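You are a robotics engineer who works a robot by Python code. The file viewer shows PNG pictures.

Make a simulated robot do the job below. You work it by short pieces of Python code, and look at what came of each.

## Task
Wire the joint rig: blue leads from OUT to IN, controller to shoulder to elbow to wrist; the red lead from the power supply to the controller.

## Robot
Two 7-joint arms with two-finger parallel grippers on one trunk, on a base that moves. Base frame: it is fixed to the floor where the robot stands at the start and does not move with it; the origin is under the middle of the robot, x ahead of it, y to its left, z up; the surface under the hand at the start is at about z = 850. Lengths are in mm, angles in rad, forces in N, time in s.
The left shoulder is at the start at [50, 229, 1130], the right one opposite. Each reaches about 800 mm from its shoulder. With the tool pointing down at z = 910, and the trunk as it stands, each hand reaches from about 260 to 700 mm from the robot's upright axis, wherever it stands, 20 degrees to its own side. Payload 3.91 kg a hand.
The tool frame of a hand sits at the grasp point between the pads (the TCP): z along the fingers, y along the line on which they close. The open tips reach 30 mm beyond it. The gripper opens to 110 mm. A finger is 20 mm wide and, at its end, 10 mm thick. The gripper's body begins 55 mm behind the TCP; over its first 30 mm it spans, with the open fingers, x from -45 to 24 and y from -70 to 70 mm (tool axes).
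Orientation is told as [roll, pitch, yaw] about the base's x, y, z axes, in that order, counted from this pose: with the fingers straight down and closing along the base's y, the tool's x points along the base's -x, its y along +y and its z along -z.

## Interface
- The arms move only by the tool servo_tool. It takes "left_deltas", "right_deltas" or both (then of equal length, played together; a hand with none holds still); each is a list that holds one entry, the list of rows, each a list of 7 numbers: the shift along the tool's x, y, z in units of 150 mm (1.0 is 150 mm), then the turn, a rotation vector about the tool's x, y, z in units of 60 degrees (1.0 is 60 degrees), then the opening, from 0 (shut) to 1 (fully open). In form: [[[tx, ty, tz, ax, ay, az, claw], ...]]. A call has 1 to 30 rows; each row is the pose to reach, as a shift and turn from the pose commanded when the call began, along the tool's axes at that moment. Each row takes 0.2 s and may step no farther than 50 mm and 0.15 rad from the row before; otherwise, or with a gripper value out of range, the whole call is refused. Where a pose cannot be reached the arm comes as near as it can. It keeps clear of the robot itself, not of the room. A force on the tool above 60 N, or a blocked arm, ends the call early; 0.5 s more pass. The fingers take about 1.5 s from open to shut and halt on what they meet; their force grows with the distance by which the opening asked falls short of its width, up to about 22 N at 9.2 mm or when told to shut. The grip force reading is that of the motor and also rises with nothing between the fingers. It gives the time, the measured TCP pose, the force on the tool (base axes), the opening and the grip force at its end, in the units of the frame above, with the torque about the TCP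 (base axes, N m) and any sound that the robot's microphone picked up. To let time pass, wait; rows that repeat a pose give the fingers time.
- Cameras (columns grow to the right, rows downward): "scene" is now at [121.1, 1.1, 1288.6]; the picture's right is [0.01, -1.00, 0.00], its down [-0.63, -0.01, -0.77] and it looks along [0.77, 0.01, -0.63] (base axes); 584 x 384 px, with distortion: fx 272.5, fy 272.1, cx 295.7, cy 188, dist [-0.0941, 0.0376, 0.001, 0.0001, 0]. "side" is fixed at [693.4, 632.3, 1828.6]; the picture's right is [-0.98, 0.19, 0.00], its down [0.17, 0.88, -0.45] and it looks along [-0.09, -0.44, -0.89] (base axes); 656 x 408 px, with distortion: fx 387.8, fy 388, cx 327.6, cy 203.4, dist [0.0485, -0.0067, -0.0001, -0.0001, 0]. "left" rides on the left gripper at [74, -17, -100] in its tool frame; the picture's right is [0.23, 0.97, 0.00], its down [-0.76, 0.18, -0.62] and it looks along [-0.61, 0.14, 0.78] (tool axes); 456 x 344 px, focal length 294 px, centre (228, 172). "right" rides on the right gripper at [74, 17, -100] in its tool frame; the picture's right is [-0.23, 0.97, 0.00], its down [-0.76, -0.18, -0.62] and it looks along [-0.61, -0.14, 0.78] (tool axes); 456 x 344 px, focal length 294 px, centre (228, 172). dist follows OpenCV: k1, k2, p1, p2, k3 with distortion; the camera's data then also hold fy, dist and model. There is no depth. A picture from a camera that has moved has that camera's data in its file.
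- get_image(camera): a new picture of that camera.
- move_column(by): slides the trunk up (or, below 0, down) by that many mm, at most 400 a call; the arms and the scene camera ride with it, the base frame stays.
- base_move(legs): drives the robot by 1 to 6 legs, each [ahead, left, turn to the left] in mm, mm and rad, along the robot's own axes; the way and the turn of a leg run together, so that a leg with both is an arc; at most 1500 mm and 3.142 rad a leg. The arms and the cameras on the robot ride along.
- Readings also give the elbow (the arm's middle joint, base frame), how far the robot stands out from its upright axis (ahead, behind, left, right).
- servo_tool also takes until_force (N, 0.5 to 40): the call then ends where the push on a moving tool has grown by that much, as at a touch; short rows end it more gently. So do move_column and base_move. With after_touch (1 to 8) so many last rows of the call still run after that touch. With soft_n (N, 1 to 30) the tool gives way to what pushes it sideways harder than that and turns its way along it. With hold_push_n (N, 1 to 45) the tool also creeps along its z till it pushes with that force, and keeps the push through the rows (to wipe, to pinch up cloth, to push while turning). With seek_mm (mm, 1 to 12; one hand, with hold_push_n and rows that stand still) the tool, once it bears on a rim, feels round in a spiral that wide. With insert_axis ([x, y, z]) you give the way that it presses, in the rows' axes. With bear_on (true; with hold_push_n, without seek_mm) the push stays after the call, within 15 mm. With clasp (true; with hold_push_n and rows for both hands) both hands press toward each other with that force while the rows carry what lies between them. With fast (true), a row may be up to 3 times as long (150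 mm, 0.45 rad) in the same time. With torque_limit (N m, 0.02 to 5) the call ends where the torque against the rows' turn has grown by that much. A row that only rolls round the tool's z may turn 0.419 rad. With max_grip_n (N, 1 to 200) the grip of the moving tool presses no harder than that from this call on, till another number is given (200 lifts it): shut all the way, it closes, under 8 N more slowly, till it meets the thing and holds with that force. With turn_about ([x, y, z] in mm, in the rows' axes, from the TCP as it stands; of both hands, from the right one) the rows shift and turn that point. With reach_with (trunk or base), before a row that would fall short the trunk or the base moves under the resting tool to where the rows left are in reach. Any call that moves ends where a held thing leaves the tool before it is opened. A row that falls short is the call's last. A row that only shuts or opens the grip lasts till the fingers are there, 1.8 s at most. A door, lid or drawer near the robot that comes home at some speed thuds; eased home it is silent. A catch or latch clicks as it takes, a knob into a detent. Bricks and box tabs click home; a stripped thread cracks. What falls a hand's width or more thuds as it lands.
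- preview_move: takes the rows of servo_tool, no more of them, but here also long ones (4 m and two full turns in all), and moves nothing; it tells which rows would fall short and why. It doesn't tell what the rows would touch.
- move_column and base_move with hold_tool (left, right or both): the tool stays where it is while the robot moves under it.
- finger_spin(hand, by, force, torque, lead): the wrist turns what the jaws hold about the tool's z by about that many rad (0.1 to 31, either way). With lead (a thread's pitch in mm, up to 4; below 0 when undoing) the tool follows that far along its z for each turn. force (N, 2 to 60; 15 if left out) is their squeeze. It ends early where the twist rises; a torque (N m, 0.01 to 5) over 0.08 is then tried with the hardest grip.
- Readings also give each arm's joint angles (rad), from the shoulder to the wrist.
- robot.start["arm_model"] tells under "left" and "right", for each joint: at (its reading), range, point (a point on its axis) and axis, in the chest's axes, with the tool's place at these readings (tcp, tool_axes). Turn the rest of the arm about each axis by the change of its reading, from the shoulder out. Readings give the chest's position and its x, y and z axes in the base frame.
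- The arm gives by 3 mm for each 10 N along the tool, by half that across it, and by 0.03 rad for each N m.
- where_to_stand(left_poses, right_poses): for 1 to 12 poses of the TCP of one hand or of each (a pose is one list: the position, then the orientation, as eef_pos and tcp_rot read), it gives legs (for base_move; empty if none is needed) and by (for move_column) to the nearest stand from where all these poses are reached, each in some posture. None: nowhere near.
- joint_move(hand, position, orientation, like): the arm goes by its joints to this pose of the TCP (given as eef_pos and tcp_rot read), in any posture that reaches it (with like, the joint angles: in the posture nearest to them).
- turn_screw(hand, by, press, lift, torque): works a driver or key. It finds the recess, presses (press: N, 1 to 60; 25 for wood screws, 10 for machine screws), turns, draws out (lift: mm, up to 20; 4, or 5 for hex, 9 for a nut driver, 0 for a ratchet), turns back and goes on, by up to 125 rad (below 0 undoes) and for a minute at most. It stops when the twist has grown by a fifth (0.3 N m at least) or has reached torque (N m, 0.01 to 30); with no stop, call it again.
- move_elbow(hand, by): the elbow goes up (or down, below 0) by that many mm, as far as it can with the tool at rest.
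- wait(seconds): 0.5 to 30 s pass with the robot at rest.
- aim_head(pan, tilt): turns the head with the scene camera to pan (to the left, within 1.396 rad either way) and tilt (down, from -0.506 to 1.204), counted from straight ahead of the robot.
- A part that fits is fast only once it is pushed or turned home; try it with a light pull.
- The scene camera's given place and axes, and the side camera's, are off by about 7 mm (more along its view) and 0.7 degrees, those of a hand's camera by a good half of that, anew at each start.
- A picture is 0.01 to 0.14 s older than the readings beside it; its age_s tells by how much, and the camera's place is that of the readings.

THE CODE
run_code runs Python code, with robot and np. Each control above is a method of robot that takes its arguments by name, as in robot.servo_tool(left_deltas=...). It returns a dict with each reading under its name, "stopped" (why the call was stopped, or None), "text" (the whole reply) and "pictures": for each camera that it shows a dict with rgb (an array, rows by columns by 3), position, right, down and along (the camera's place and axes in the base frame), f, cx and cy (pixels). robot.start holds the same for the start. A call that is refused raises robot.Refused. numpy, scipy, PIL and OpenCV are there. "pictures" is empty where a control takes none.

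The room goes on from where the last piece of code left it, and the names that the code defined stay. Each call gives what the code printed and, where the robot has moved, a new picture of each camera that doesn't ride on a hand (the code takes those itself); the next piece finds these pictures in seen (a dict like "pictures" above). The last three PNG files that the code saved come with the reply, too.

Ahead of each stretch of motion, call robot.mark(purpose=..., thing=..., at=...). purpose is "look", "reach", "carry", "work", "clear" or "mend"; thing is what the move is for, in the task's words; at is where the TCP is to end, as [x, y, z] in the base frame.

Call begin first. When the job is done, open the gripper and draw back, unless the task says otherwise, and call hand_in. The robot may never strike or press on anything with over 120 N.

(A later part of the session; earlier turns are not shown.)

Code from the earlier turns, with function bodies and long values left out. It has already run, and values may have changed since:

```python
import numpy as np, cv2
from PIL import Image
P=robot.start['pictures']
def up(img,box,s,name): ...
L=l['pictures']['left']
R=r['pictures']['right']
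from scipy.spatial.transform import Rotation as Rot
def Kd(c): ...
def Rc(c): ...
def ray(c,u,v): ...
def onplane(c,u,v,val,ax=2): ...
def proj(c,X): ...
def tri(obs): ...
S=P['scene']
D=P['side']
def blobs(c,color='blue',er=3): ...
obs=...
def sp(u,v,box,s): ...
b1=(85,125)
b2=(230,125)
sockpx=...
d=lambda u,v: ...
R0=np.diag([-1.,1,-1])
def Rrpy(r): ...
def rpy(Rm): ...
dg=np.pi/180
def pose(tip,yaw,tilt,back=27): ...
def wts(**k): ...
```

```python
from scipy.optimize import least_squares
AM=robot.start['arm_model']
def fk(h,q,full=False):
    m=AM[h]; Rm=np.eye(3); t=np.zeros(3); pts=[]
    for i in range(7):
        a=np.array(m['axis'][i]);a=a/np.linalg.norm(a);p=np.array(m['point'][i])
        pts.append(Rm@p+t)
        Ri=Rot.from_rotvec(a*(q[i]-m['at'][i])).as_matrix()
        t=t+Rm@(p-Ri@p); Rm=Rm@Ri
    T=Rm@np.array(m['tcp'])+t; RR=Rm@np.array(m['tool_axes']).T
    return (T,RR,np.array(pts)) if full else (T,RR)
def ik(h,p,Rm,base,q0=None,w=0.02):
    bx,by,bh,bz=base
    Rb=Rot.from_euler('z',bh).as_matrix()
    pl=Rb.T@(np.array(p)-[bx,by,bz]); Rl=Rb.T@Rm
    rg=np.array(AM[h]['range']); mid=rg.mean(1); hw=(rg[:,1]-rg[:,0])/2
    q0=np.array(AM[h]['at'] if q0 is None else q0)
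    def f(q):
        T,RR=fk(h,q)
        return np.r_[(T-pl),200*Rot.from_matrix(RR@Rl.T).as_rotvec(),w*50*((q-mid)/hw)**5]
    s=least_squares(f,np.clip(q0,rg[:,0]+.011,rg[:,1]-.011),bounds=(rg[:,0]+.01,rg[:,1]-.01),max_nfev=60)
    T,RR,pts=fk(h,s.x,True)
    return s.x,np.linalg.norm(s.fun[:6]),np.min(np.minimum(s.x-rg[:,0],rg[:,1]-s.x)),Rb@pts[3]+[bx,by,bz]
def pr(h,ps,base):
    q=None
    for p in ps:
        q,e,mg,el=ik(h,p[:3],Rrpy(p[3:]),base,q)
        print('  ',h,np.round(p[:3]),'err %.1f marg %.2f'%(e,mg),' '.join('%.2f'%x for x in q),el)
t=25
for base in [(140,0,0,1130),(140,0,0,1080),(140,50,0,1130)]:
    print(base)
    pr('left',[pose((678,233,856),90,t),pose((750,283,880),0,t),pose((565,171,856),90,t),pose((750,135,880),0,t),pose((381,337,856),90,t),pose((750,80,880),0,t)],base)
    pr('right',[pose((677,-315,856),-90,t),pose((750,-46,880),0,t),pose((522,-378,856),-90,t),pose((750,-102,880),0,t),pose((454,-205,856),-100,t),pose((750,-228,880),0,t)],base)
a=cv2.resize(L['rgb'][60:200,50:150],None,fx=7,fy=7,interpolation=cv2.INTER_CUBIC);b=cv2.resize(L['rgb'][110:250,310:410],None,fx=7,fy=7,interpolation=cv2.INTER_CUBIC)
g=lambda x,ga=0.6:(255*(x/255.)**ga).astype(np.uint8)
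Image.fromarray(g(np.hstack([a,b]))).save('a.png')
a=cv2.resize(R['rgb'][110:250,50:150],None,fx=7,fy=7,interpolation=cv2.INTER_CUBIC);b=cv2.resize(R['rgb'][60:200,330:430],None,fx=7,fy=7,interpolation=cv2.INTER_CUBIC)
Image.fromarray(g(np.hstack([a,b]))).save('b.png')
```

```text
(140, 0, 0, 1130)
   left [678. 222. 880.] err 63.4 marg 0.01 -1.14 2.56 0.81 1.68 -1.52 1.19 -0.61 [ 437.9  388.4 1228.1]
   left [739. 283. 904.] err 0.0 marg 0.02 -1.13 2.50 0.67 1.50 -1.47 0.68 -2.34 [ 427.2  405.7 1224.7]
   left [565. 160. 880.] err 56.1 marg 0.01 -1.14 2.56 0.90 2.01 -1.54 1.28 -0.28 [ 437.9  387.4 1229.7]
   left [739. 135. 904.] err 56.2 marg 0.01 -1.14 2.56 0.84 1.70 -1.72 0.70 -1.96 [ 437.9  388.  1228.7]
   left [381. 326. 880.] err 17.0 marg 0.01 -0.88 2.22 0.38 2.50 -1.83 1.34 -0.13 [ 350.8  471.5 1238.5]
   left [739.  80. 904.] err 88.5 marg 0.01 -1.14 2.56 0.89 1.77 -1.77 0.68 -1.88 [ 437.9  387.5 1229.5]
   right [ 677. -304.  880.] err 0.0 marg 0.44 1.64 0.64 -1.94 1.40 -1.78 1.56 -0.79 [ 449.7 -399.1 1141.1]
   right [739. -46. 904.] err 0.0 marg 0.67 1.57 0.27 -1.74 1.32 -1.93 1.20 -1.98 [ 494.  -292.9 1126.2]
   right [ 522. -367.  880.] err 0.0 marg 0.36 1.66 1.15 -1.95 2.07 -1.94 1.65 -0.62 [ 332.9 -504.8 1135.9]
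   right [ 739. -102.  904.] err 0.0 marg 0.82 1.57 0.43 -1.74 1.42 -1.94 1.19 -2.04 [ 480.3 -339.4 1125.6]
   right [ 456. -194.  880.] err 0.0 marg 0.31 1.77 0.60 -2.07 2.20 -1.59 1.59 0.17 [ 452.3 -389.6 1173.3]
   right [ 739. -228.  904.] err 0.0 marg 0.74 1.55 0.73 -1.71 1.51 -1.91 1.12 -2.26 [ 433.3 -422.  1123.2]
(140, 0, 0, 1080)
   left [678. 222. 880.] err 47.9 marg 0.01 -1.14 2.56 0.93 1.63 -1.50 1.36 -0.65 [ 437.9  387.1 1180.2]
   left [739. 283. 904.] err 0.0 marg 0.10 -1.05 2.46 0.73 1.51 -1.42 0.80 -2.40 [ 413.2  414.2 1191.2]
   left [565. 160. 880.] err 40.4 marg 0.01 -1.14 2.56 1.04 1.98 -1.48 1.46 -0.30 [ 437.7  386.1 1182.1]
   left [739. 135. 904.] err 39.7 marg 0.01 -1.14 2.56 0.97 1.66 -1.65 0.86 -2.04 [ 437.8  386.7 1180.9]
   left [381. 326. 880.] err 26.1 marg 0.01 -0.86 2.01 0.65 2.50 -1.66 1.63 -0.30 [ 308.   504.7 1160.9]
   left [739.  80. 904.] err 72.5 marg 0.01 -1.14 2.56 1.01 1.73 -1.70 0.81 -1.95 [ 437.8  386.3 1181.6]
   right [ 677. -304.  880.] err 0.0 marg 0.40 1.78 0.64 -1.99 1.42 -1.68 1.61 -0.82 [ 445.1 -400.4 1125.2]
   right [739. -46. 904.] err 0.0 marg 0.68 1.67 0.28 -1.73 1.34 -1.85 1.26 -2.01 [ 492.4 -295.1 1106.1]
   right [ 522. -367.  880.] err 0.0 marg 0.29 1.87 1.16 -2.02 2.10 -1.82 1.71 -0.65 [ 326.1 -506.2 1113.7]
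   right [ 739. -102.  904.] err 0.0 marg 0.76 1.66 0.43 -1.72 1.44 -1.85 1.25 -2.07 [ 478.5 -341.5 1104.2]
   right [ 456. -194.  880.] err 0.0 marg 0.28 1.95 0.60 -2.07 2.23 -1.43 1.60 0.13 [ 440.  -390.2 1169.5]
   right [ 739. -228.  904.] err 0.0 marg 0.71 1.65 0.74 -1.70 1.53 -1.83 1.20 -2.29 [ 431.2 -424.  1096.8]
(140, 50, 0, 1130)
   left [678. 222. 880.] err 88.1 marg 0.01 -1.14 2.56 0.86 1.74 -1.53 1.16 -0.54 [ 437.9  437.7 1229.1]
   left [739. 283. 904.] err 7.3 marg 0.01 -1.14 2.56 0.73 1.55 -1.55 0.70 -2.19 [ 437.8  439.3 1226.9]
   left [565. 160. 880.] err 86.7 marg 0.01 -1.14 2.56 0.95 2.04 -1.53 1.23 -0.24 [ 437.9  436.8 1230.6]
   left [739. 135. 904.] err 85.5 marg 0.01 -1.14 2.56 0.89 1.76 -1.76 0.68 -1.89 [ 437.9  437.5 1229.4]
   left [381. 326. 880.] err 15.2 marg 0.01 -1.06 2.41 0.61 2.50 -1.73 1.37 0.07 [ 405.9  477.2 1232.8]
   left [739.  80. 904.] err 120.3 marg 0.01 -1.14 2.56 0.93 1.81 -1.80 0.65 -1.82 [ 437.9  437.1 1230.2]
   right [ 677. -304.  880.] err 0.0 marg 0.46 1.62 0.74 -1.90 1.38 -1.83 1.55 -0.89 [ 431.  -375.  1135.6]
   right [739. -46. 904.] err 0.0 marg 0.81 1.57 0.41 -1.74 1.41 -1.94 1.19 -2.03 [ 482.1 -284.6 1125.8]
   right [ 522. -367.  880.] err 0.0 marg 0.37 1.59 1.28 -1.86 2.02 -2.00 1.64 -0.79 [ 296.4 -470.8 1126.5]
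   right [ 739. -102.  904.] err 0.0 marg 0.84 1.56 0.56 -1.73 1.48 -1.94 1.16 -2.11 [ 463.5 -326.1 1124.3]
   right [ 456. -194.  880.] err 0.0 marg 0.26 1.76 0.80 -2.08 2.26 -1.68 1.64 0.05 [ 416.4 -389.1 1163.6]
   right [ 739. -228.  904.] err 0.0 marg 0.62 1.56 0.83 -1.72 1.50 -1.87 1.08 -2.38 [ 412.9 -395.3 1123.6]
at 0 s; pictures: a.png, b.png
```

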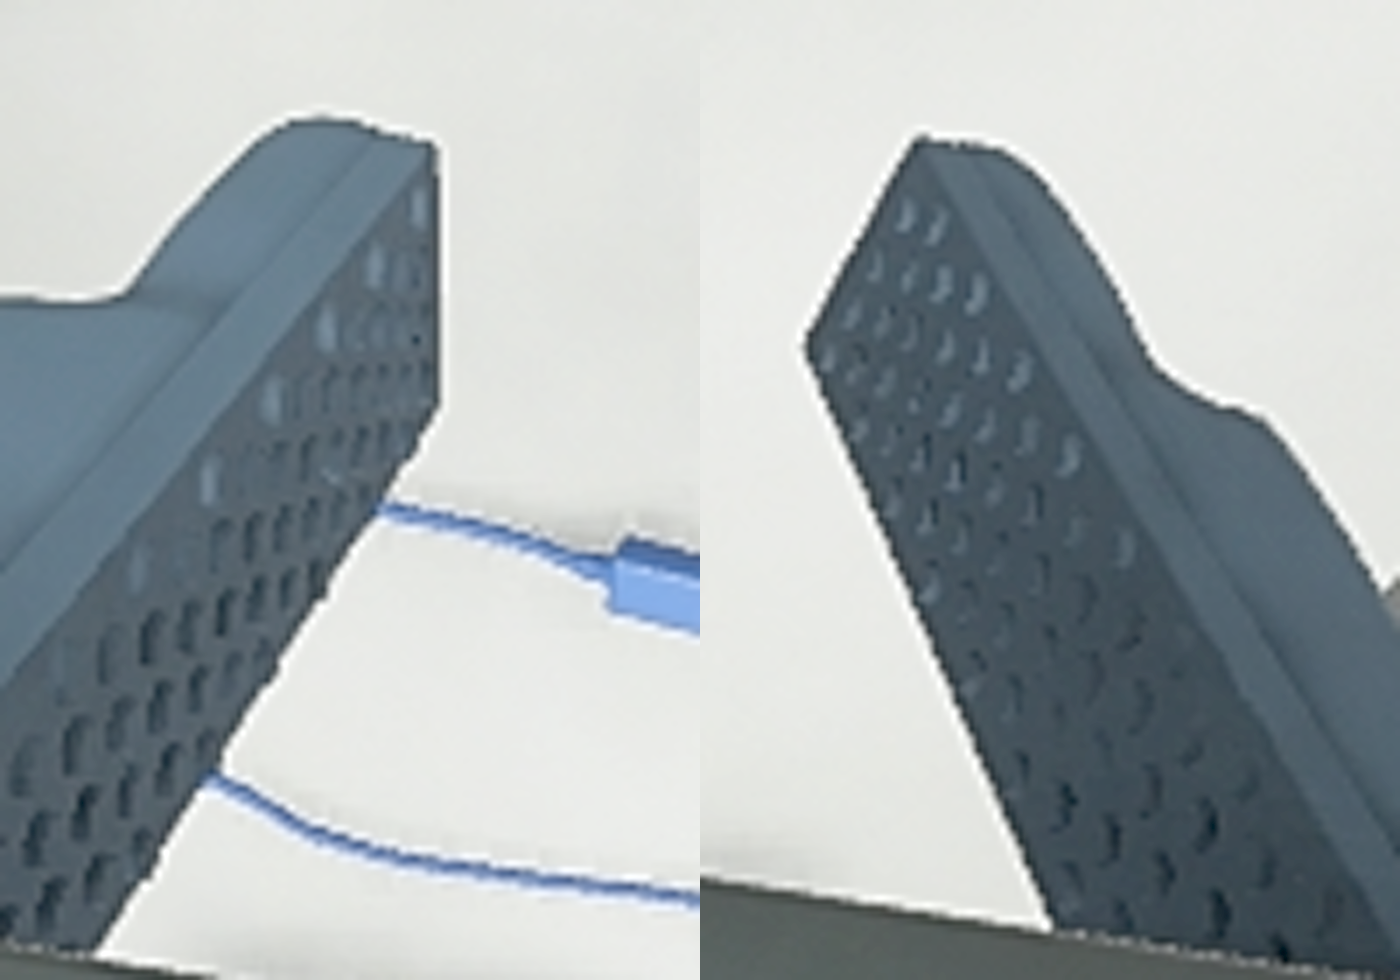

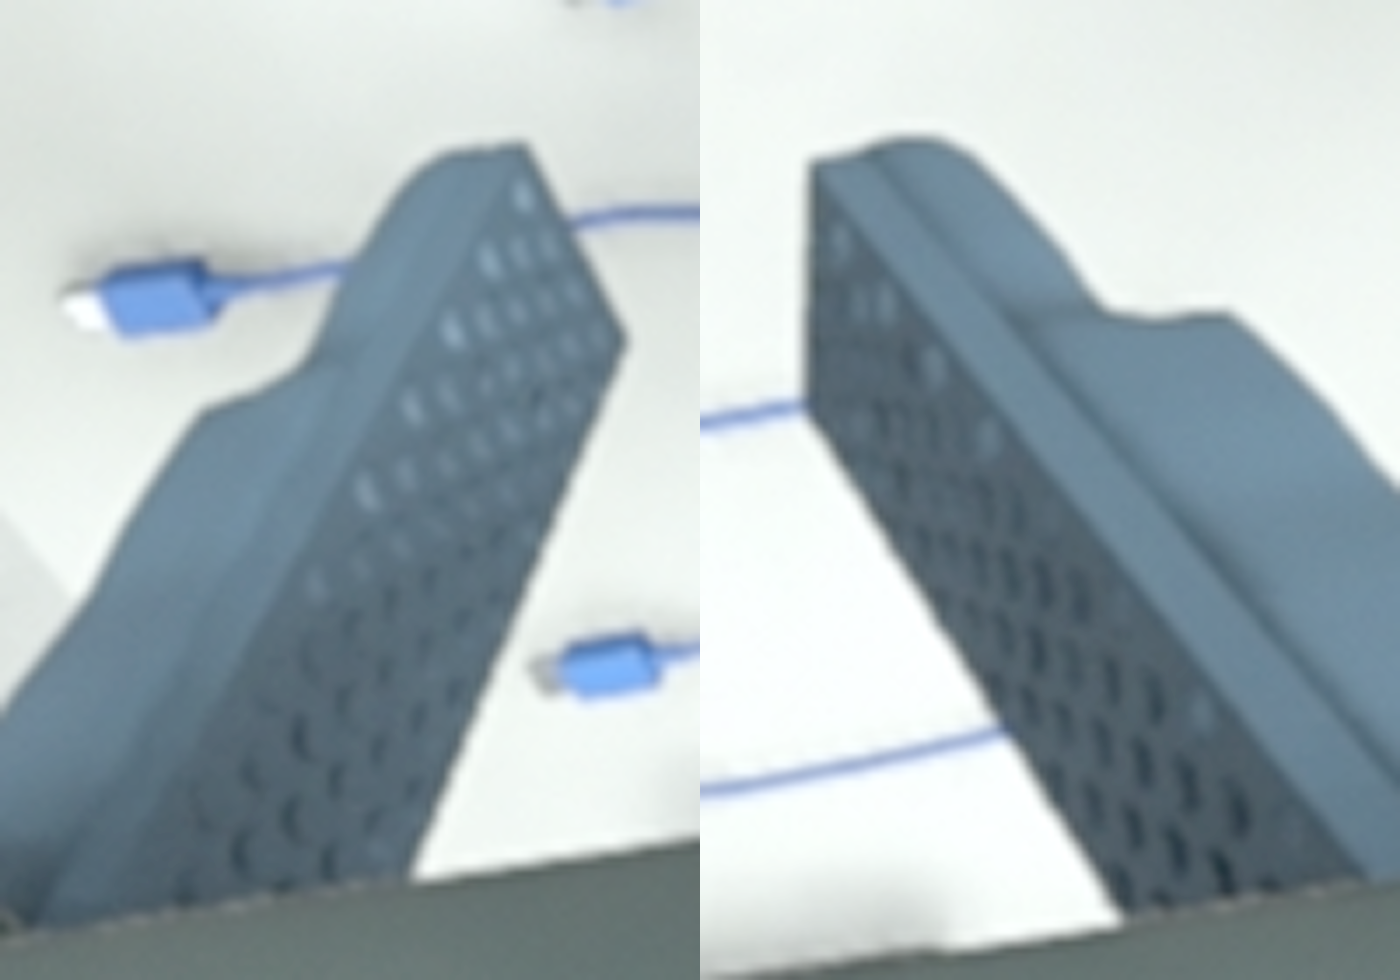

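```python
np.set_printoptions(precision=2,suppress=True)
def nomcam(h):
    s=-1 if h=='left' else 1
    pos=np.array([74.,17*s,-100]); 
    return pos
st=robot.start
for h,c in(('left',L),('right',R)):
    Rt=Rrpy(st[h+'_tcp_rot']); pt=np.array(st[h+'_eef_pos'])
    print(h,Rt.T@(c['position']-pt)); print(np.round(Rt.T@Rc(c),4).tolist())
    pts=np.array([[10,-55,30],[-10,-55,30],[10,55,30],[-10,55,30.]])
    print(proj(c,pts@Rt.T+pt))
tipL=np.array([sp(437,145,(50,60),7),sp(440,405,(50,60),7),sp(220,137,(310,110),7),sp(105,345,(310,110),7)])
tipR=np.array([sp(526,142,(50,110),7),sp(629,343,(50,110),7),sp(110,161,(330,60),7),sp(106,410,(330,60),7)])
print(tipL,tipR)
import itertools
qr=np.array([1.64,.64,-1.94,1.4,-1.78,1.56,-.79]); T,RR=fk('right',qr); M=np.diag([1,-1,1.])
for sg in itertools.product([1,-1],repeat=4):
    q=qr*np.array([1,1,sg[0],1,sg[1],sg[2],sg[3]]); T2,R2=fk('left',q)
    e=np.linalg.norm(T2-M@T)
    if e<20: print(sg,e,np.round(R2-M@RR@M,2))
```

```text
left [ 75.88 -16.58 -99.7 ]
[[0.2274, -0.7613, -0.6073], [0.9738, 0.1772, 0.1425], [-0.0009, -0.6237, 0.7816]]
[[114.59  90.92]
 [114.88 127.76]
 [333.72 137.04]
 [317.73 166.93]]
right [ 75.22  17.72 -99.79]
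[[-0.2268, -0.7616, -0.6071], [0.9739, -0.177, -0.142], [0.0007, -0.6235, 0.7818]]
[[119.55 136.35]
 [135.74 166.33]
 [338.66  90.17]
 [338.57 127.11]]
[[112.    80.29]
 [112.43 117.43]
 [341.   129.14]
 [324.57 158.86]] [[124.71 129.86]
 [139.43 158.57]
 [345.29  82.57]
 [344.71 118.14]]
(1, 1, 1, 1) 0.0352952297867887 [[ 0.  0.  0.]
 [-0. -0. -0.]
 [ 0. -0. -0.]]
(1, 1, 1, -1) 0.12530916927361035 [[ 1.    1.01  0.  ]
 [ 0.91 -0.91 -0.  ]
 [ 0.43 -0.42 -0.  ]]
at 0 s; pictures: none, as the robot has not moved
```

```python
def orth(M):
    U,_,V=np.linalg.svd(M); return U@V
CAM0={'left':(np.array([74.,-17,-100]),orth(np.array([[0.2272,-0.7614,-0.6072],[0.9738,0.1771,0.1422],[0,-0.6236,0.7817]]))),
      'right':(np.array([74.,17,-100]),orth(np.array([[-0.2272,-0.7614,-0.6072],[0.9738,-0.1771,-0.1422],[0,-0.6236,0.7817]])))}
CAL={'left':np.zeros(6),'right':np.zeros(6)}
F=293.5
def camT(h,cal=None):
    cal=CAL[h] if cal is None else cal
    p,Rm=CAM0[h]; return p+cal[:3], Rot.from_rotvec(cal[3:6]).as_matrix()@Rm
def projT(h,X,cal=None):
    p,Rm=camT(h,cal); Y=(np.atleast_2d(X)-p)@Rm
    return np.c_[227.5+F*Y[:,0]/Y[:,2],171.5+F*Y[:,1]/Y[:,2]]
tips3=np.array([[10,-55,30],[-10,-55,30],[10,55,30],[-10,55,30.]])
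for h,tp in(('left',tipL),('right',tipR)):
    f=lambda x:np.r_[(projT(h,tips3,x)-tp).ravel()/0.7,x[:3]/2.5,x[3:]/(0.3*dg)]
    s=least_squares(f,np.zeros(6),x_scale=[1,1,1,.01,.01,.01]); CAL[h]=s.x; print(h,s.x[:3],s.x[3:]/dg,s.fun[:8]*.7)
QN=np.array([1.64,.64,-1.94,1.4,-1.78,1.56,-.79])
def pr(h,ps,base):
    q=QN
    for p in ps:
        q,e,mg,el=ik(h,p[:3],Rrpy(p[3:]),base,q)
        print('  ',h,np.round(p[:3]),'err %.1f marg %.2f'%(e,mg),' '.join('%.2f'%x for x in q),np.round(el))
t=25
for base in [(130,0,0,1130),(130,50,0,1130),(130,-50,0,1130)]:
    print(base)
    pr('left',[pose((678,233,856),90,t),pose((750,283,880),0,t),pose((565,171,856),90,t),pose((750,135,880),0,t),pose((381,337,856),90,t),pose((750,80,880),0,t)],base)
    pr('right',[pose((677,-315,856),-90,t),pose((750,-46,880),0,t),pose((522,-378,856),-90,t),pose((750,-102,880),0,t),pose((454,-205,856),-100,t),pose((750,-228,880),0,t)],base)
```

```text
left [-4.3   0.55  3.31] [-0.  -0.2  0.1] [ 0.22 -1.04  0.37  1.15  0.04 -0.92 -0.74  1.03]
right [-0.85 -2.65 -1.18] [ 0.07 -0.15  0.04] [-0.44 -0.91  0.78  0.93 -0.14 -0.98 -0.22  1.19]
(130, 0, 0, 1130)
   left [678. 222. 880.] err 0.0 marg 0.43 1.65 0.42 -1.96 1.29 -1.69 1.58 -0.70 [ 470.  338. 1145.]
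   left [739. 283. 904.] err 0.0 marg 0.60 1.62 0.81 -1.81 1.44 -1.81 1.03 -2.40 [ 408.  439. 1136.]
   left [565. 160. 880.] err 0.0 marg 0.43 1.74 0.42 -2.03 1.76 -1.60 1.58 -0.26 [ 468.  338. 1171.]
   left [739. 135. 904.] err 0.0 marg 0.81 1.58 0.49 -1.76 1.41 -1.91 1.14 -2.11 [ 463.  357. 1130.]
   left [381. 326. 880.] err 10.1 marg 0.01 1.84 1.21 -2.25 2.50 -1.94 1.68 -0.24 [ 303.  513. 1151.]
   left [739.  80. 904.] err 0.0 marg 0.75 1.57 0.35 -1.74 1.34 -1.93 1.18 -2.05 [ 478.  316. 1125.]
   right [ 677. -304.  880.] err 0.0 marg 0.45 1.63 0.61 -1.93 1.34 -1.77 1.56 -0.82 [ 444. -393. 1139.]
   right [739. -46. 904.] err 0.0 marg 0.65 1.56 0.25 -1.74 1.27 -1.92 1.19 -2.02 [ 485. -287. 1125.]
   right [ 522. -367.  880.] err 0.0 marg 0.36 1.67 1.13 -1.95 2.03 -1.93 1.64 -0.63 [ 329. -501. 1137.]
   right [ 739. -102.  904.] err 0.0 marg 0.81 1.56 0.41 -1.73 1.37 -1.93 1.17 -2.07 [ 473. -333. 1125.]
   right [ 456. -194.  880.] err 0.0 marg 0.35 1.77 0.60 -2.07 2.17 -1.59 1.59 0.14 [ 443. -389. 1173.]
   right [ 739. -228.  904.] err 0.0 marg 0.71 1.56 0.71 -1.72 1.46 -1.89 1.11 -2.29 [ 428. -416. 1123.]
(130, 50, 0, 1130)
   left [678. 222. 880.] err 0.0 marg 0.42 1.65 0.29 -1.97 1.22 -1.63 1.59 -0.64 [ 482.  349. 1146.]
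   left [739. 283. 904.] err 0.0 marg 0.68 1.66 0.70 -1.89 1.46 -1.81 1.02 -2.27 [ 429.  464. 1147.]
   left [565. 160. 880.] err 0.0 marg 0.44 1.74 0.26 -2.03 1.66 -1.53 1.57 -0.22 [ 481.  341. 1174.]
   left [739. 135. 904.] err 0.0 marg 0.75 1.60 0.35 -1.80 1.34 -1.89 1.14 -2.04 [ 478.  368. 1136.]
   left [381. 326. 880.] err 8.5 marg 0.01 1.84 0.93 -2.25 2.50 -1.82 1.62 0.01 [ 375.  517. 1171.]
   left [739.  80. 904.] err 0.0 marg 0.61 1.56 0.21 -1.74 1.23 -1.92 1.20 -2.01 [ 487.  323. 1124.]
   right [ 677. -304.  880.] err 0.0 marg 0.46 1.61 0.72 -1.90 1.33 -1.82 1.55 -0.92 [ 426. -368. 1134.]
   right [739. -46. 904.] err 0.0 marg 0.79 1.56 0.39 -1.73 1.36 -1.93 1.18 -2.06 [ 474. -279. 1125.]
   right [ 522. -367.  880.] err 0.0 marg 0.38 1.60 1.26 -1.86 1.99 -1.99 1.63 -0.80 [ 294. -468. 1128.]
   right [ 739. -102.  904.] err 0.0 marg 0.84 1.56 0.53 -1.72 1.43 -1.93 1.15 -2.14 [ 457. -320. 1124.]
   right [ 456. -194.  880.] err 0.0 marg 0.29 1.76 0.79 -2.07 2.22 -1.68 1.63 0.02 [ 408. -387. 1164.]
   right [ 739. -228.  904.] err 0.0 marg 0.60 1.56 0.81 -1.72 1.45 -1.85 1.07 -2.40 [ 409. -389. 1124.]
(130, -50, 0, 1130)
   left [678. 222. 880.] err 0.0 marg 0.44 1.64 0.54 -1.94 1.33 -1.74 1.57 -0.77 [ 455.  322. 1142.]
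   left [739. 283. 904.] err 0.0 marg 0.45 1.58 0.89 -1.75 1.40 -1.78 1.02 -2.55 [ 390.  408. 1128.]
   left [565. 160. 880.] err 0.0 marg 0.42 1.74 0.57 -2.03 1.82 -1.67 1.59 -0.33 [ 448.  332. 1166.]
   left [739. 135. 904.] err 0.0 marg 0.80 1.56 0.61 -1.72 1.45 -1.92 1.14 -2.20 [ 445.  341. 1124.]
   left [381. 326. 880.] err 3.2 marg 0.01 1.55 1.50 -1.92 2.50 -2.09 1.74 -0.53 [ 219.  487. 1122.]
   left [739.  80. 904.] err 0.0 marg 0.84 1.56 0.48 -1.73 1.41 -1.93 1.16 -2.11 [ 464.  304. 1124.]
   right [ 677. -304.  880.] err 0.0 marg 0.44 1.64 0.50 -1.95 1.32 -1.72 1.57 -0.74 [ 461. -411. 1143.]
   right [739. -46. 904.] err 0.0 marg 0.50 1.56 0.10 -1.73 1.14 -1.92 1.21 -2.00 [ 490. -291. 1122.]
   right [ 522. -367.  880.] err 0.0 marg 0.37 1.71 0.98 -2.00 2.05 -1.86 1.64 -0.48 [ 367. -526. 1148.]
   right [ 739. -102.  904.] err 0.0 marg 0.67 1.56 0.27 -1.74 1.28 -1.92 1.19 -2.02 [ 484. -342. 1125.]
   right [ 456. -194.  880.] err 0.0 marg 0.43 1.78 0.41 -2.05 2.08 -1.50 1.56 0.21 [ 467. -387. 1180.]
   right [ 739. -228.  904.] err 0.0 marg 0.81 1.56 0.60 -1.72 1.45 -1.92 1.14 -2.19 [ 447. -437. 1124.]
at 0 s; pictures: none, as the robot has not moved
```

```python
from scipy.spatial.transform import Slerp
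ST=dict(robot.start); GR={'left':1.0,'right':1.0}
def upd(r):
    for k,v in r.items():
        if k not in('pictures',): ST[k]=v
    return r
def cur(h): return np.array(ST[h+'_eef_pos'],float),Rrpy(ST[h+'_tcp_rot'])
def show(r,hs=('left','right')):
    print('t',r.get('time'),'stopped:',r.get('stopped'))
    for h in hs:
        print(' ',h,r[h+'_eef_pos'],np.array(r[h+'_tcp_rot'])/dg,'F',r[h+'_wrist_force'],'T',r[h+'_ft_torque'],'w',r[h+'_grip_width'],'gf',r[h+'_grip_force'],'q',r[h+'_joint angles'])
    print('  base',r.get('robot x, y, heading'),r.get('chest position'))
    for ln in r['text'].split('\n'):
        if ln.split(':')[0] not in robot.start: print('  >',ln)
def torow(p0,R0_,p,Rm,g):
    return [float(x) for x in np.r_[R0_.T@(p-p0)/150,Rot.from_matrix(R0_.T@Rm).as_rotvec()/(np.pi/3),g]]
def bez(ps,s):
    ps=[np.array(p,float) for p in ps]
    while len(ps)>1: ps=[(1-s)*a+s*b for a,b in zip(ps[:-1],ps[1:])]
    return ps[0]
sm=lambda s:(lambda x:x*x*(3-2*x))(min(1,max(0,s)))
def curve(h,p1,R1,g1,n,via=(),rot=(0,1),grip=(0,1),start=None):
    p0,Ra=cur(h) if start is None else start[:2]
    g0=GR[h] if start is None else start[2]
    if R1 is None: R1=Ra
    if g1 is None: g1=g0
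    rv=Rot.from_matrix(Ra.T@R1).as_rotvec(); out=[]
    for i in range(1,n+1):
        s=i/n
        out.append((bez([p0,*via,p1],sm(s)),Ra@Rot.from_rotvec(rv*sm((s-rot[0])/(rot[1]-rot[0]))).as_matrix(),g0+(g1-g0)*min(1,max(0,(s-grip[0])/(grip[1]-grip[0])))))
    return out
def rowsof(h,path):
    p0,Ra=cur(h); return [[torow(p0,Ra,*x) for x in path]]
def run(left=None,right=None,preview=False,**kw):
    a={}
    if left: a['left_deltas']=rowsof('left',left)
    if right: a['right_deltas']=rowsof('right',right)
    if preview:
        r=robot.preview_move(**a); print(r['text']); return r
    r=upd(robot.servo_tool(**a,**kw))
    if left: GR['left']=left[-1][2]
    if right: GR['right']=right[-1][2]
    show(r,[h for h,x in(('left',left),('right',right)) if x]); return r
TILT=25
def Rtool(yaw,tilt=None): return Rrpy([0,-(TILT if tilt is None else tilt)*dg,yaw*dg])
SH={}
def shot(h,name=None):
    c=robot.get_image(camera=h)['pictures'][h]; p,Rm=cur(h)
    c=dict(c); c['p']=p; c['R']=Rm; c['h']=h; c['w']=ST[h+'_grip_width']
    if name: SH[name]=c
    return c
def hc(c):
    p,Rm=camT(c['h']); Rw=c['R']@Rm
    return dict(position=c['p']+c['R']@p,right=Rw[:,0],down=Rw[:,1],along=Rw[:,2],f=F,cx=227.5,cy=171.5,rgb=c['rgb'])
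for h,c,n in(('left',L,'L0'),('right',R,'R0')):
    c=dict(c); c['p'],c['R']=cur(h); c['h']=h; SH[n]=c
    print(n,[np.round(onplane(hc(c),*ce,860),1) for ce,a in blobs(c,er=5)])
robot.mark(purpose='reach',thing='first blue lead',at=[446,271,1207])
r=upd(robot.base_move(legs=[[130,0,0]])); show(r)
```

```text
L0 [array([384.9, 340.1, 860. ]), array([566.1, 173.5, 860. ]), array([678.2, 236.1, 860. ])]
R0 [array([ 453. , -200.5,  860. ]), array([ 517.8, -368.1,  860. ]), array([ 672.3, -307.4,  860. ])]
t 1.6 stopped: None
  left [445.8, 271.1, 1208.0] [ 0.    0.06 -0.06] F [0.4, 0.2, 0.1] T [-0.01, 0.0, 0.04] w 110.2 gf 0.0 q [-0.129, 2.255, 0.731, 1.934, -0.73, 1.738, -2.396]
  right [482.1, -31.8, 1206.3] [ 0.11  0.06 -0.06] F [-0.2, 0.1, -0.3] T [0.02, 0.05, -0.02] w 110.1 gf 0.0 q [2.0, 0.288, -1.199, 1.628, -1.086, 1.998, -1.613]
  base [132.3, -3.7, 0.0] [130.4, -0.9, 1130.9]
at 2 s; pictures: scene, side
```

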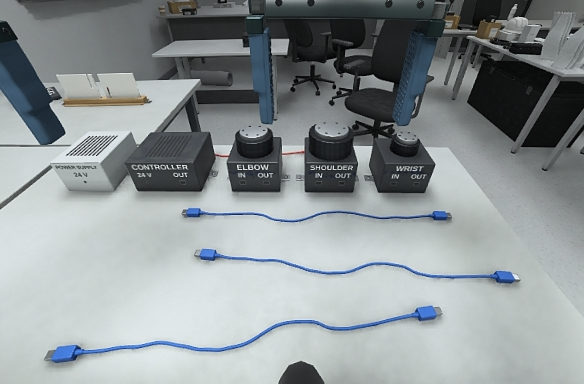

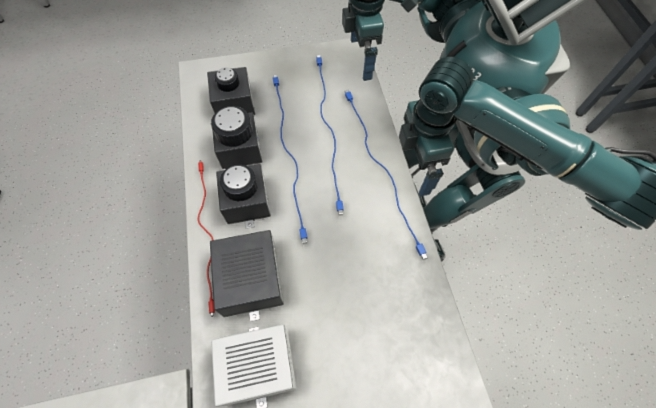

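```python
S1=seen['scene']; 
L1=shot('left','L1'); R1=shot('right','R1')
def pair(a,b,name,s=2,ga=1):
    Image.fromarray(g(cv2.resize(np.hstack([a['rgb'],b['rgb']]),None,fx=s,fy=s,interpolation=cv2.INTER_CUBIC),ga)).save(name)
pair(L1,R1,'a.png')
up(g(S1['rgb']),(225,150,440,200),8,'b.png')
def crops(items,name,s=12,ga=1,w=25,hh=16):
    out=[]
    for im,(u,v) in items:
        c=cv2.getRectSubPix(im,(2*w+1,2*hh+1),(float(round(u)),float(round(v))))
        out.append(cv2.resize(c,None,fx=s,fy=s,interpolation=cv2.INTER_CUBIC))
    rows=[np.hstack(out[i:i+3]+[np.zeros_like(out[0])]*(3-len(out[i:i+3]))) if len(out)>3 else np.hstack(out) for i in range(0,len(out),3)]
    Image.fromarray(g(np.vstack(rows),ga)).save(name)
bs=blobs(S1,er=5); 
for ce,a in bs: print(ce,onplane(S1,*ce,862))
crops([(S1['rgb'],ce) for ce,a in bs],'c.png',s=10)
for c in(L1,R1): print([np.round(onplane(hc(c),*ce,860),1) for ce,a in blobs(c,er=5)])
```

```text
[192.93 210.97] [687.5  239.77 862.  ]
[439.06 213.46] [ 685.69 -318.53  862.  ]
[207.46 253.41] [570.88 175.66 862.  ]
[504.22 275.29] [ 523.93 -379.29  862.  ]
[425.09 312.19] [ 456.91 -206.21  862.  ]
[ 65.1  352.65] [386.3  342.12 862.  ]
[array([565.9, 173.3, 860. ]), array([679.6, 234.8, 860. ])]
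[array([ 447. , -148.7,  860. ]), array([ 454.5, -201.8,  860. ]), array([566.8, 173.6, 860. ]), array([ 519.4, -368.3,  860. ]), array([680.2, 237.6, 860. ])]
at 2 s; pictures: a.png, b.png, c.png
```

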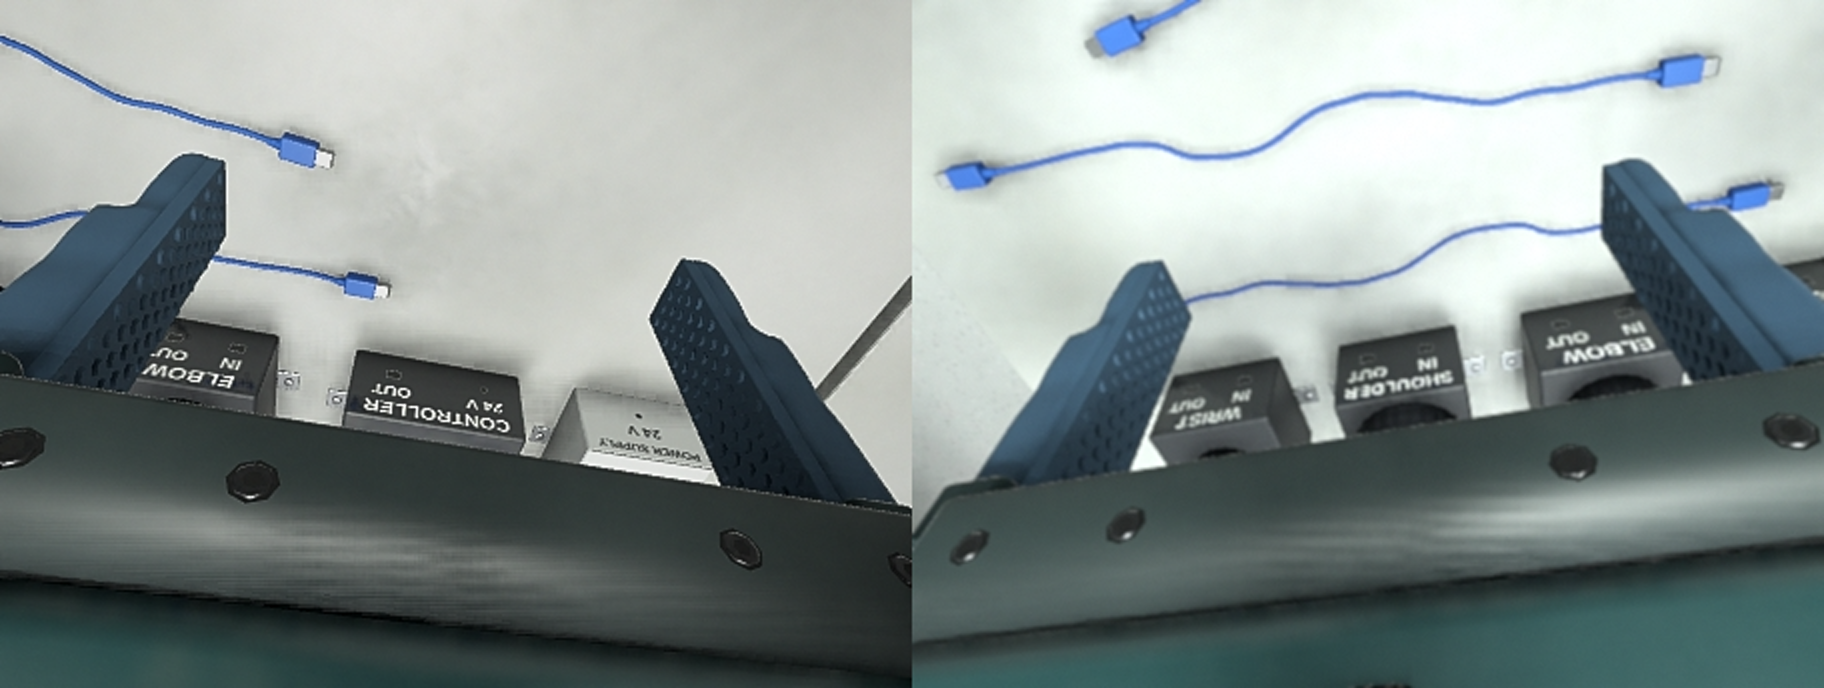

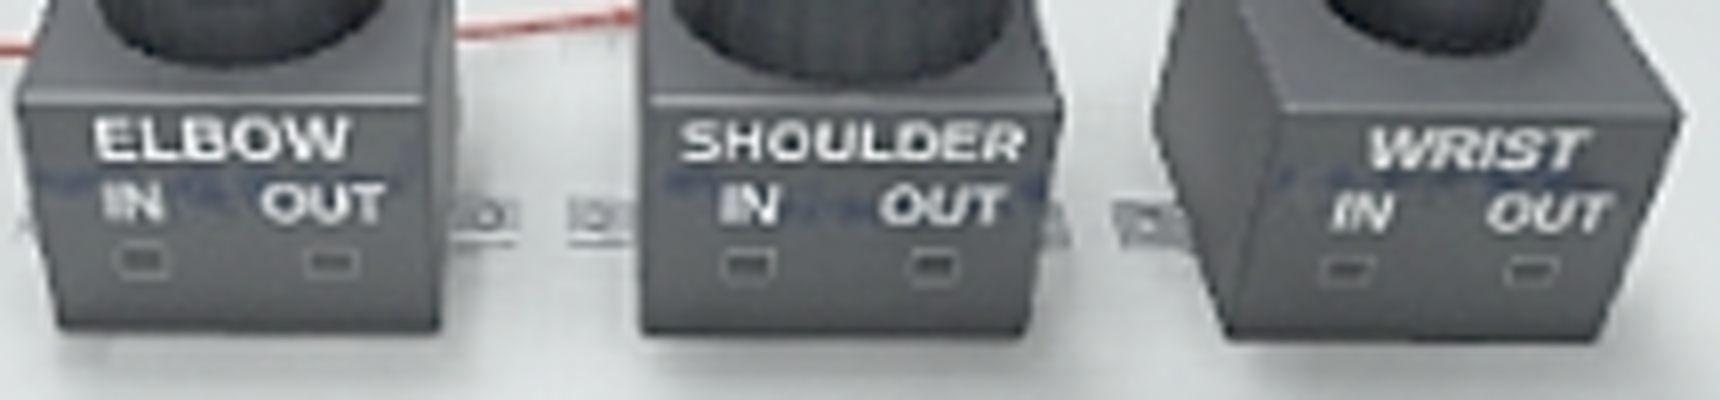

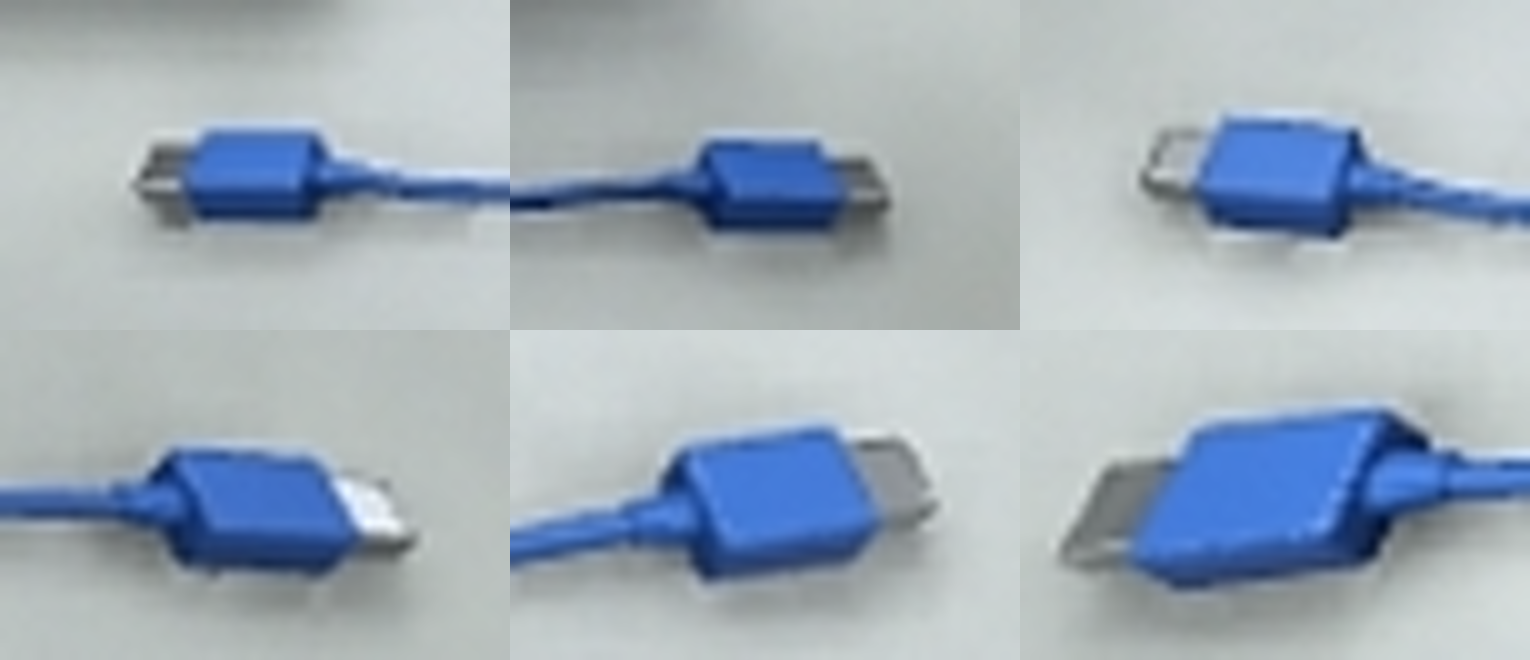

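```python
def basenow():
    c=ST['chest position']; ax=np.array(ST['chest axes']); return (c[0],c[1],np.arctan2(ax[0][1],ax[0][0]),c[2])
pL=np.array([672,215,1000.]); RL=Rtool(90)
qL,e,mg,el=ik('left',pL,RL,basenow(),QN); print(qL,e,mg)
q0=np.array(ST['left_joint angles'])
for s in np.linspace(0,1,11):
    T,RR,pts=fk('left',q0+(qL-q0)*s,True); print(np.round(T+[130,0,1130]),np.round(RR[:,2],2),np.round(pts[3]+[130,0,1130]))
pR=np.array([672,-290,985.])
pathR=curve('right',pR,Rtool(-91),0.42,18,via=[[600,-230,1150]])
r=run(right=pathR,preview=True)
```

```text
[ 1.96  0.4  -2.07  1.35 -1.44  1.66 -0.75] 0.0021841762177017927 0.3452033444282063
[ 446.  271. 1208.] [ 0. -0. -1.] [ 221.  461. 1333.]
[ 454.  345. 1198.] [ 0.07 -0.15 -0.99] [ 186.  497. 1287.]
[ 461.  398. 1164.] [ 0.11 -0.31 -0.95] [ 171.  523. 1231.]
[ 477.  421. 1112.] [ 0.1  -0.44 -0.89] [ 180.  537. 1173.]
[ 504.  411. 1058.] [ 0.05 -0.54 -0.84] [ 210.  538. 1123.]
[ 537.  371. 1012.] [-0.04 -0.58 -0.81] [ 258.  527. 1090.]
[568. 316. 980.] [-0.15 -0.54 -0.83] [ 314.  504. 1079.]
[593. 261. 961.] [-0.23 -0.41 -0.88] [ 370.  472. 1091.]
[614. 222. 954.] [-0.24 -0.18 -0.95] [ 416.  431. 1124.]
[639. 206. 963.] [-0.16  0.11 -0.98] [ 445.  385. 1173.]
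[672. 216. 999.] [ 0.    0.42 -0.91] [ 454.  334. 1231.]
every row is in reach
at 2 s; pictures: scene, side
```

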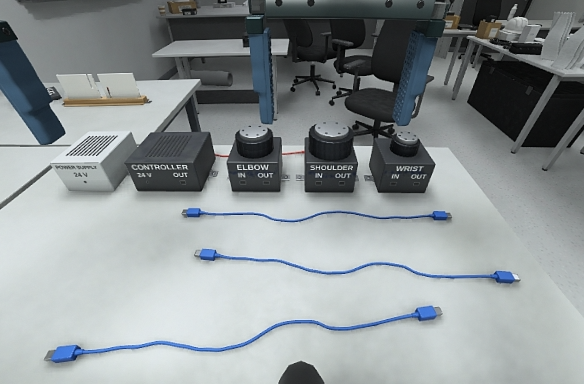

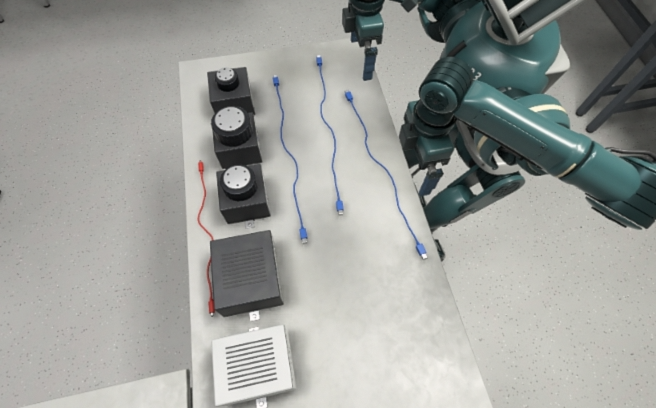

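```python
robot.mark(purpose='reach',thing='right plug of the first blue lead',at=[float(x) for x in pR])
run(right=pathR)
robot.mark(purpose='reach',thing='left plug of the first blue lead',at=[float(x) for x in pL])
r=upd(robot.joint_move(hand='left',position=[float(x) for x in pL],orientation=[0,-TILT*dg,90*dg],like=[float(x) for x in qL])); show(r)
L2=shot('left','L2'); R2=shot('right','R2'); pair(L2,R2,'a.png')
```

```text
t 5.5 stopped: None
  right [673.0, -289.1, 984.3] [  0.06 -25.1  -91.27] F [1.0, 0.5, 0.5] T [-0.03, 0.0, 0.01] w 46.4 gf 0.1 q [1.963, 0.56, -2.128, 1.388, -1.501, 1.611, -0.833]
  base [129.2, 1.8, 0.002] [130.6, -0.9, 1130.7]
  > right joints allow a turn about the tool's z of: [3.84, -2.094]
t 10.6 stopped: None
  left [673.0, 215.2, 999.4] [  0.06 -24.69  89.95] F [0.1, 1.1, -0.4] T [0.02, 0.02, -0.01] w 110.2 gf 0.0 q [1.934, 0.415, -2.025, 1.346, -1.468, 1.684, -0.747]
  right [673.0, -288.8, 984.8] [  0.06 -25.1  -91.16] F [-0.8, 0.1, 0.0] T [0.01, -0.05, -0.01] w 46.4 gf 0.0 q [1.965, 0.56, -2.126, 1.388, -1.501, 1.611, -0.833]
  base [129.2, 1.8, 0.002] [130.6, -0.9, 1130.8]
at 11 s; pictures: scene, side, a.png
```

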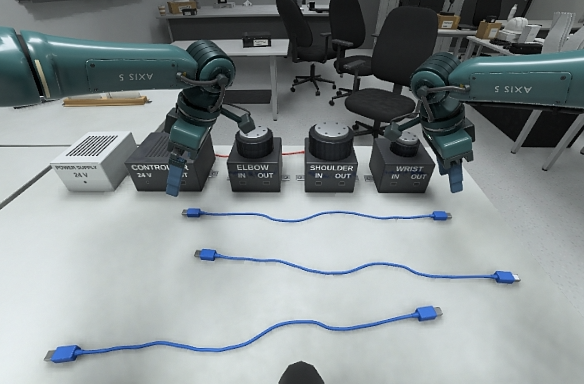

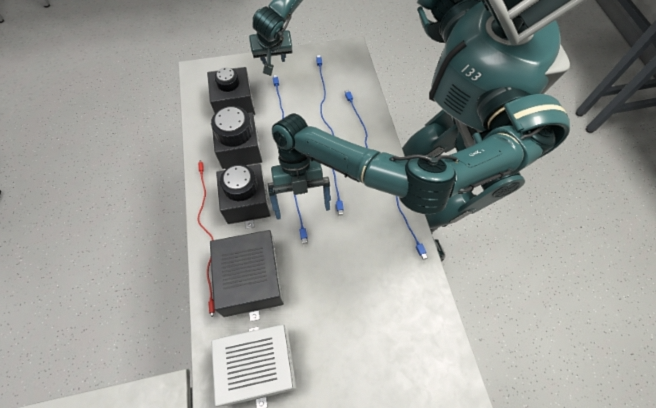

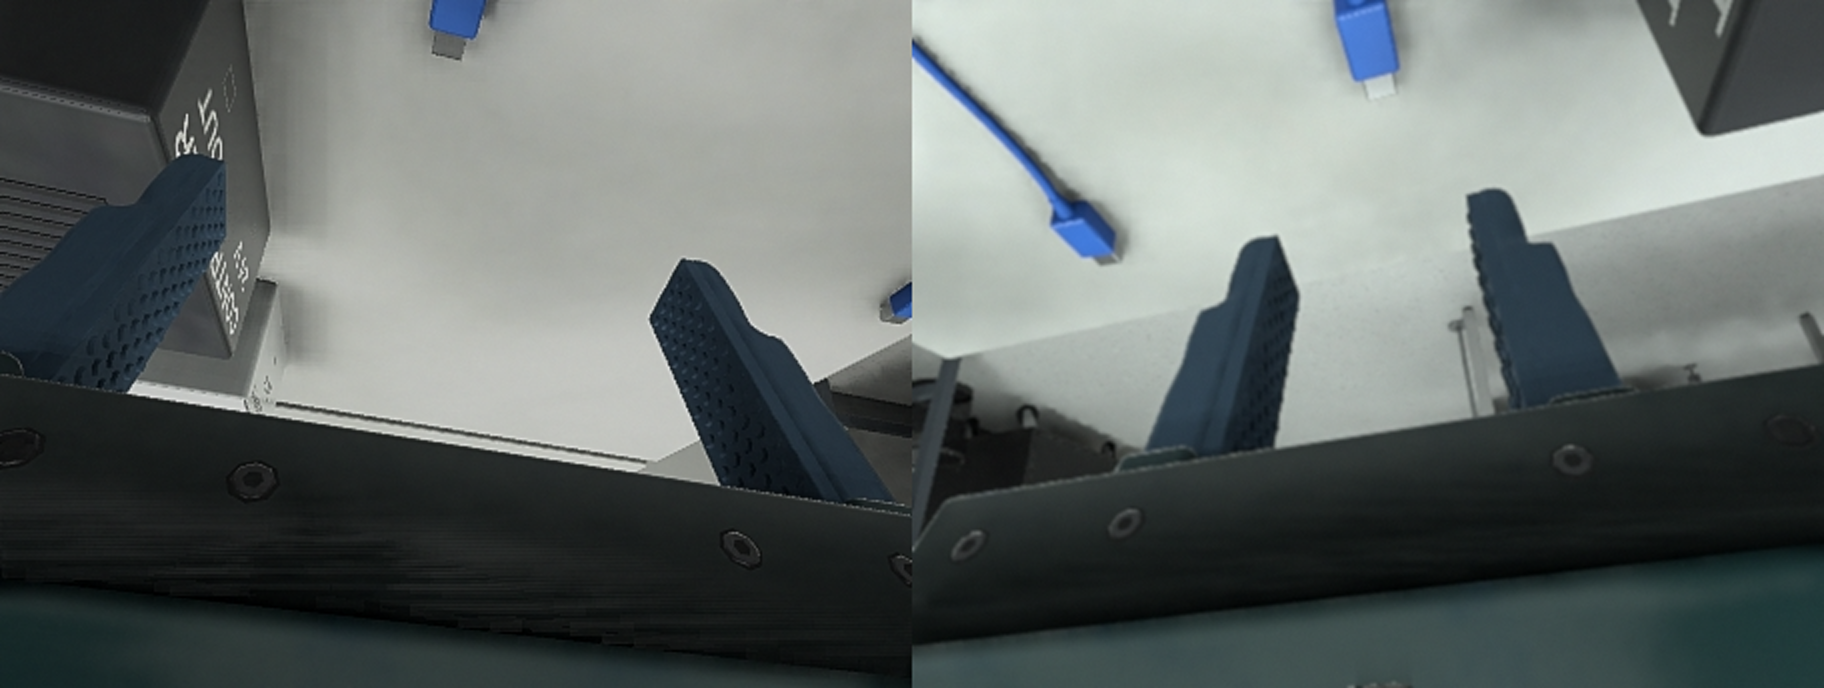

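```python
def ortho(c,ctr,half=30,s=8,ax=2,ga=1,grid=10):
    # plane view: ax=2 top-down (up=+x, right=-y); ax=0 front (up=+z, right=-y)
    n=int(2*half*s); a=(np.arange(n)+.5)/s-half
    U,V=np.meshgrid(a,a); X=np.zeros((n,n,3))+np.array(ctr,float)
    X[...,1]-=U; X[...,0 if ax==2 else 2]-=V
    uv=proj(c,X.reshape(-1,3)).reshape(n,n,2).astype(np.float32)
    im=g(cv2.remap(c['rgb'],uv[...,0],uv[...,1],cv2.INTER_CUBIC),ga).copy()
    if grid:
        for k in np.arange(-(half//grid)*grid,half+1,grid):
            for j in np.arange(-(half//grid)*grid,half+1,grid):
                cv2.drawMarker(im,(int((k+half)*s),int((j+half)*s)),(255,60,0),cv2.MARKER_CROSS,13 if k==0 and j==0 else 5,1)
    return im
def save(ims,name,per=3):
    rows=[np.hstack(ims[i:i+per]+[np.zeros_like(ims[0])]*(per-len(ims[i:i+per]))) for i in range(0,len(ims),per)]
    Image.fromarray(np.vstack(rows)).save(name)
save([ortho(hc(SH[k]),(680,235,864)) for k in('L0','L1','L2')]+[ortho(hc(SH[k]),(674,-310,864)) for k in('R0','R2')]+[ortho(S1,(684,-316,864))],'a.png')
up(g(R2['rgb']),(195,0,265,60),12,'b.png')
up(g(L2['rgb']),(90,0,260,70),9,'c.png')
```

```text
at 11 s; pictures: a.png, b.png, c.png
```

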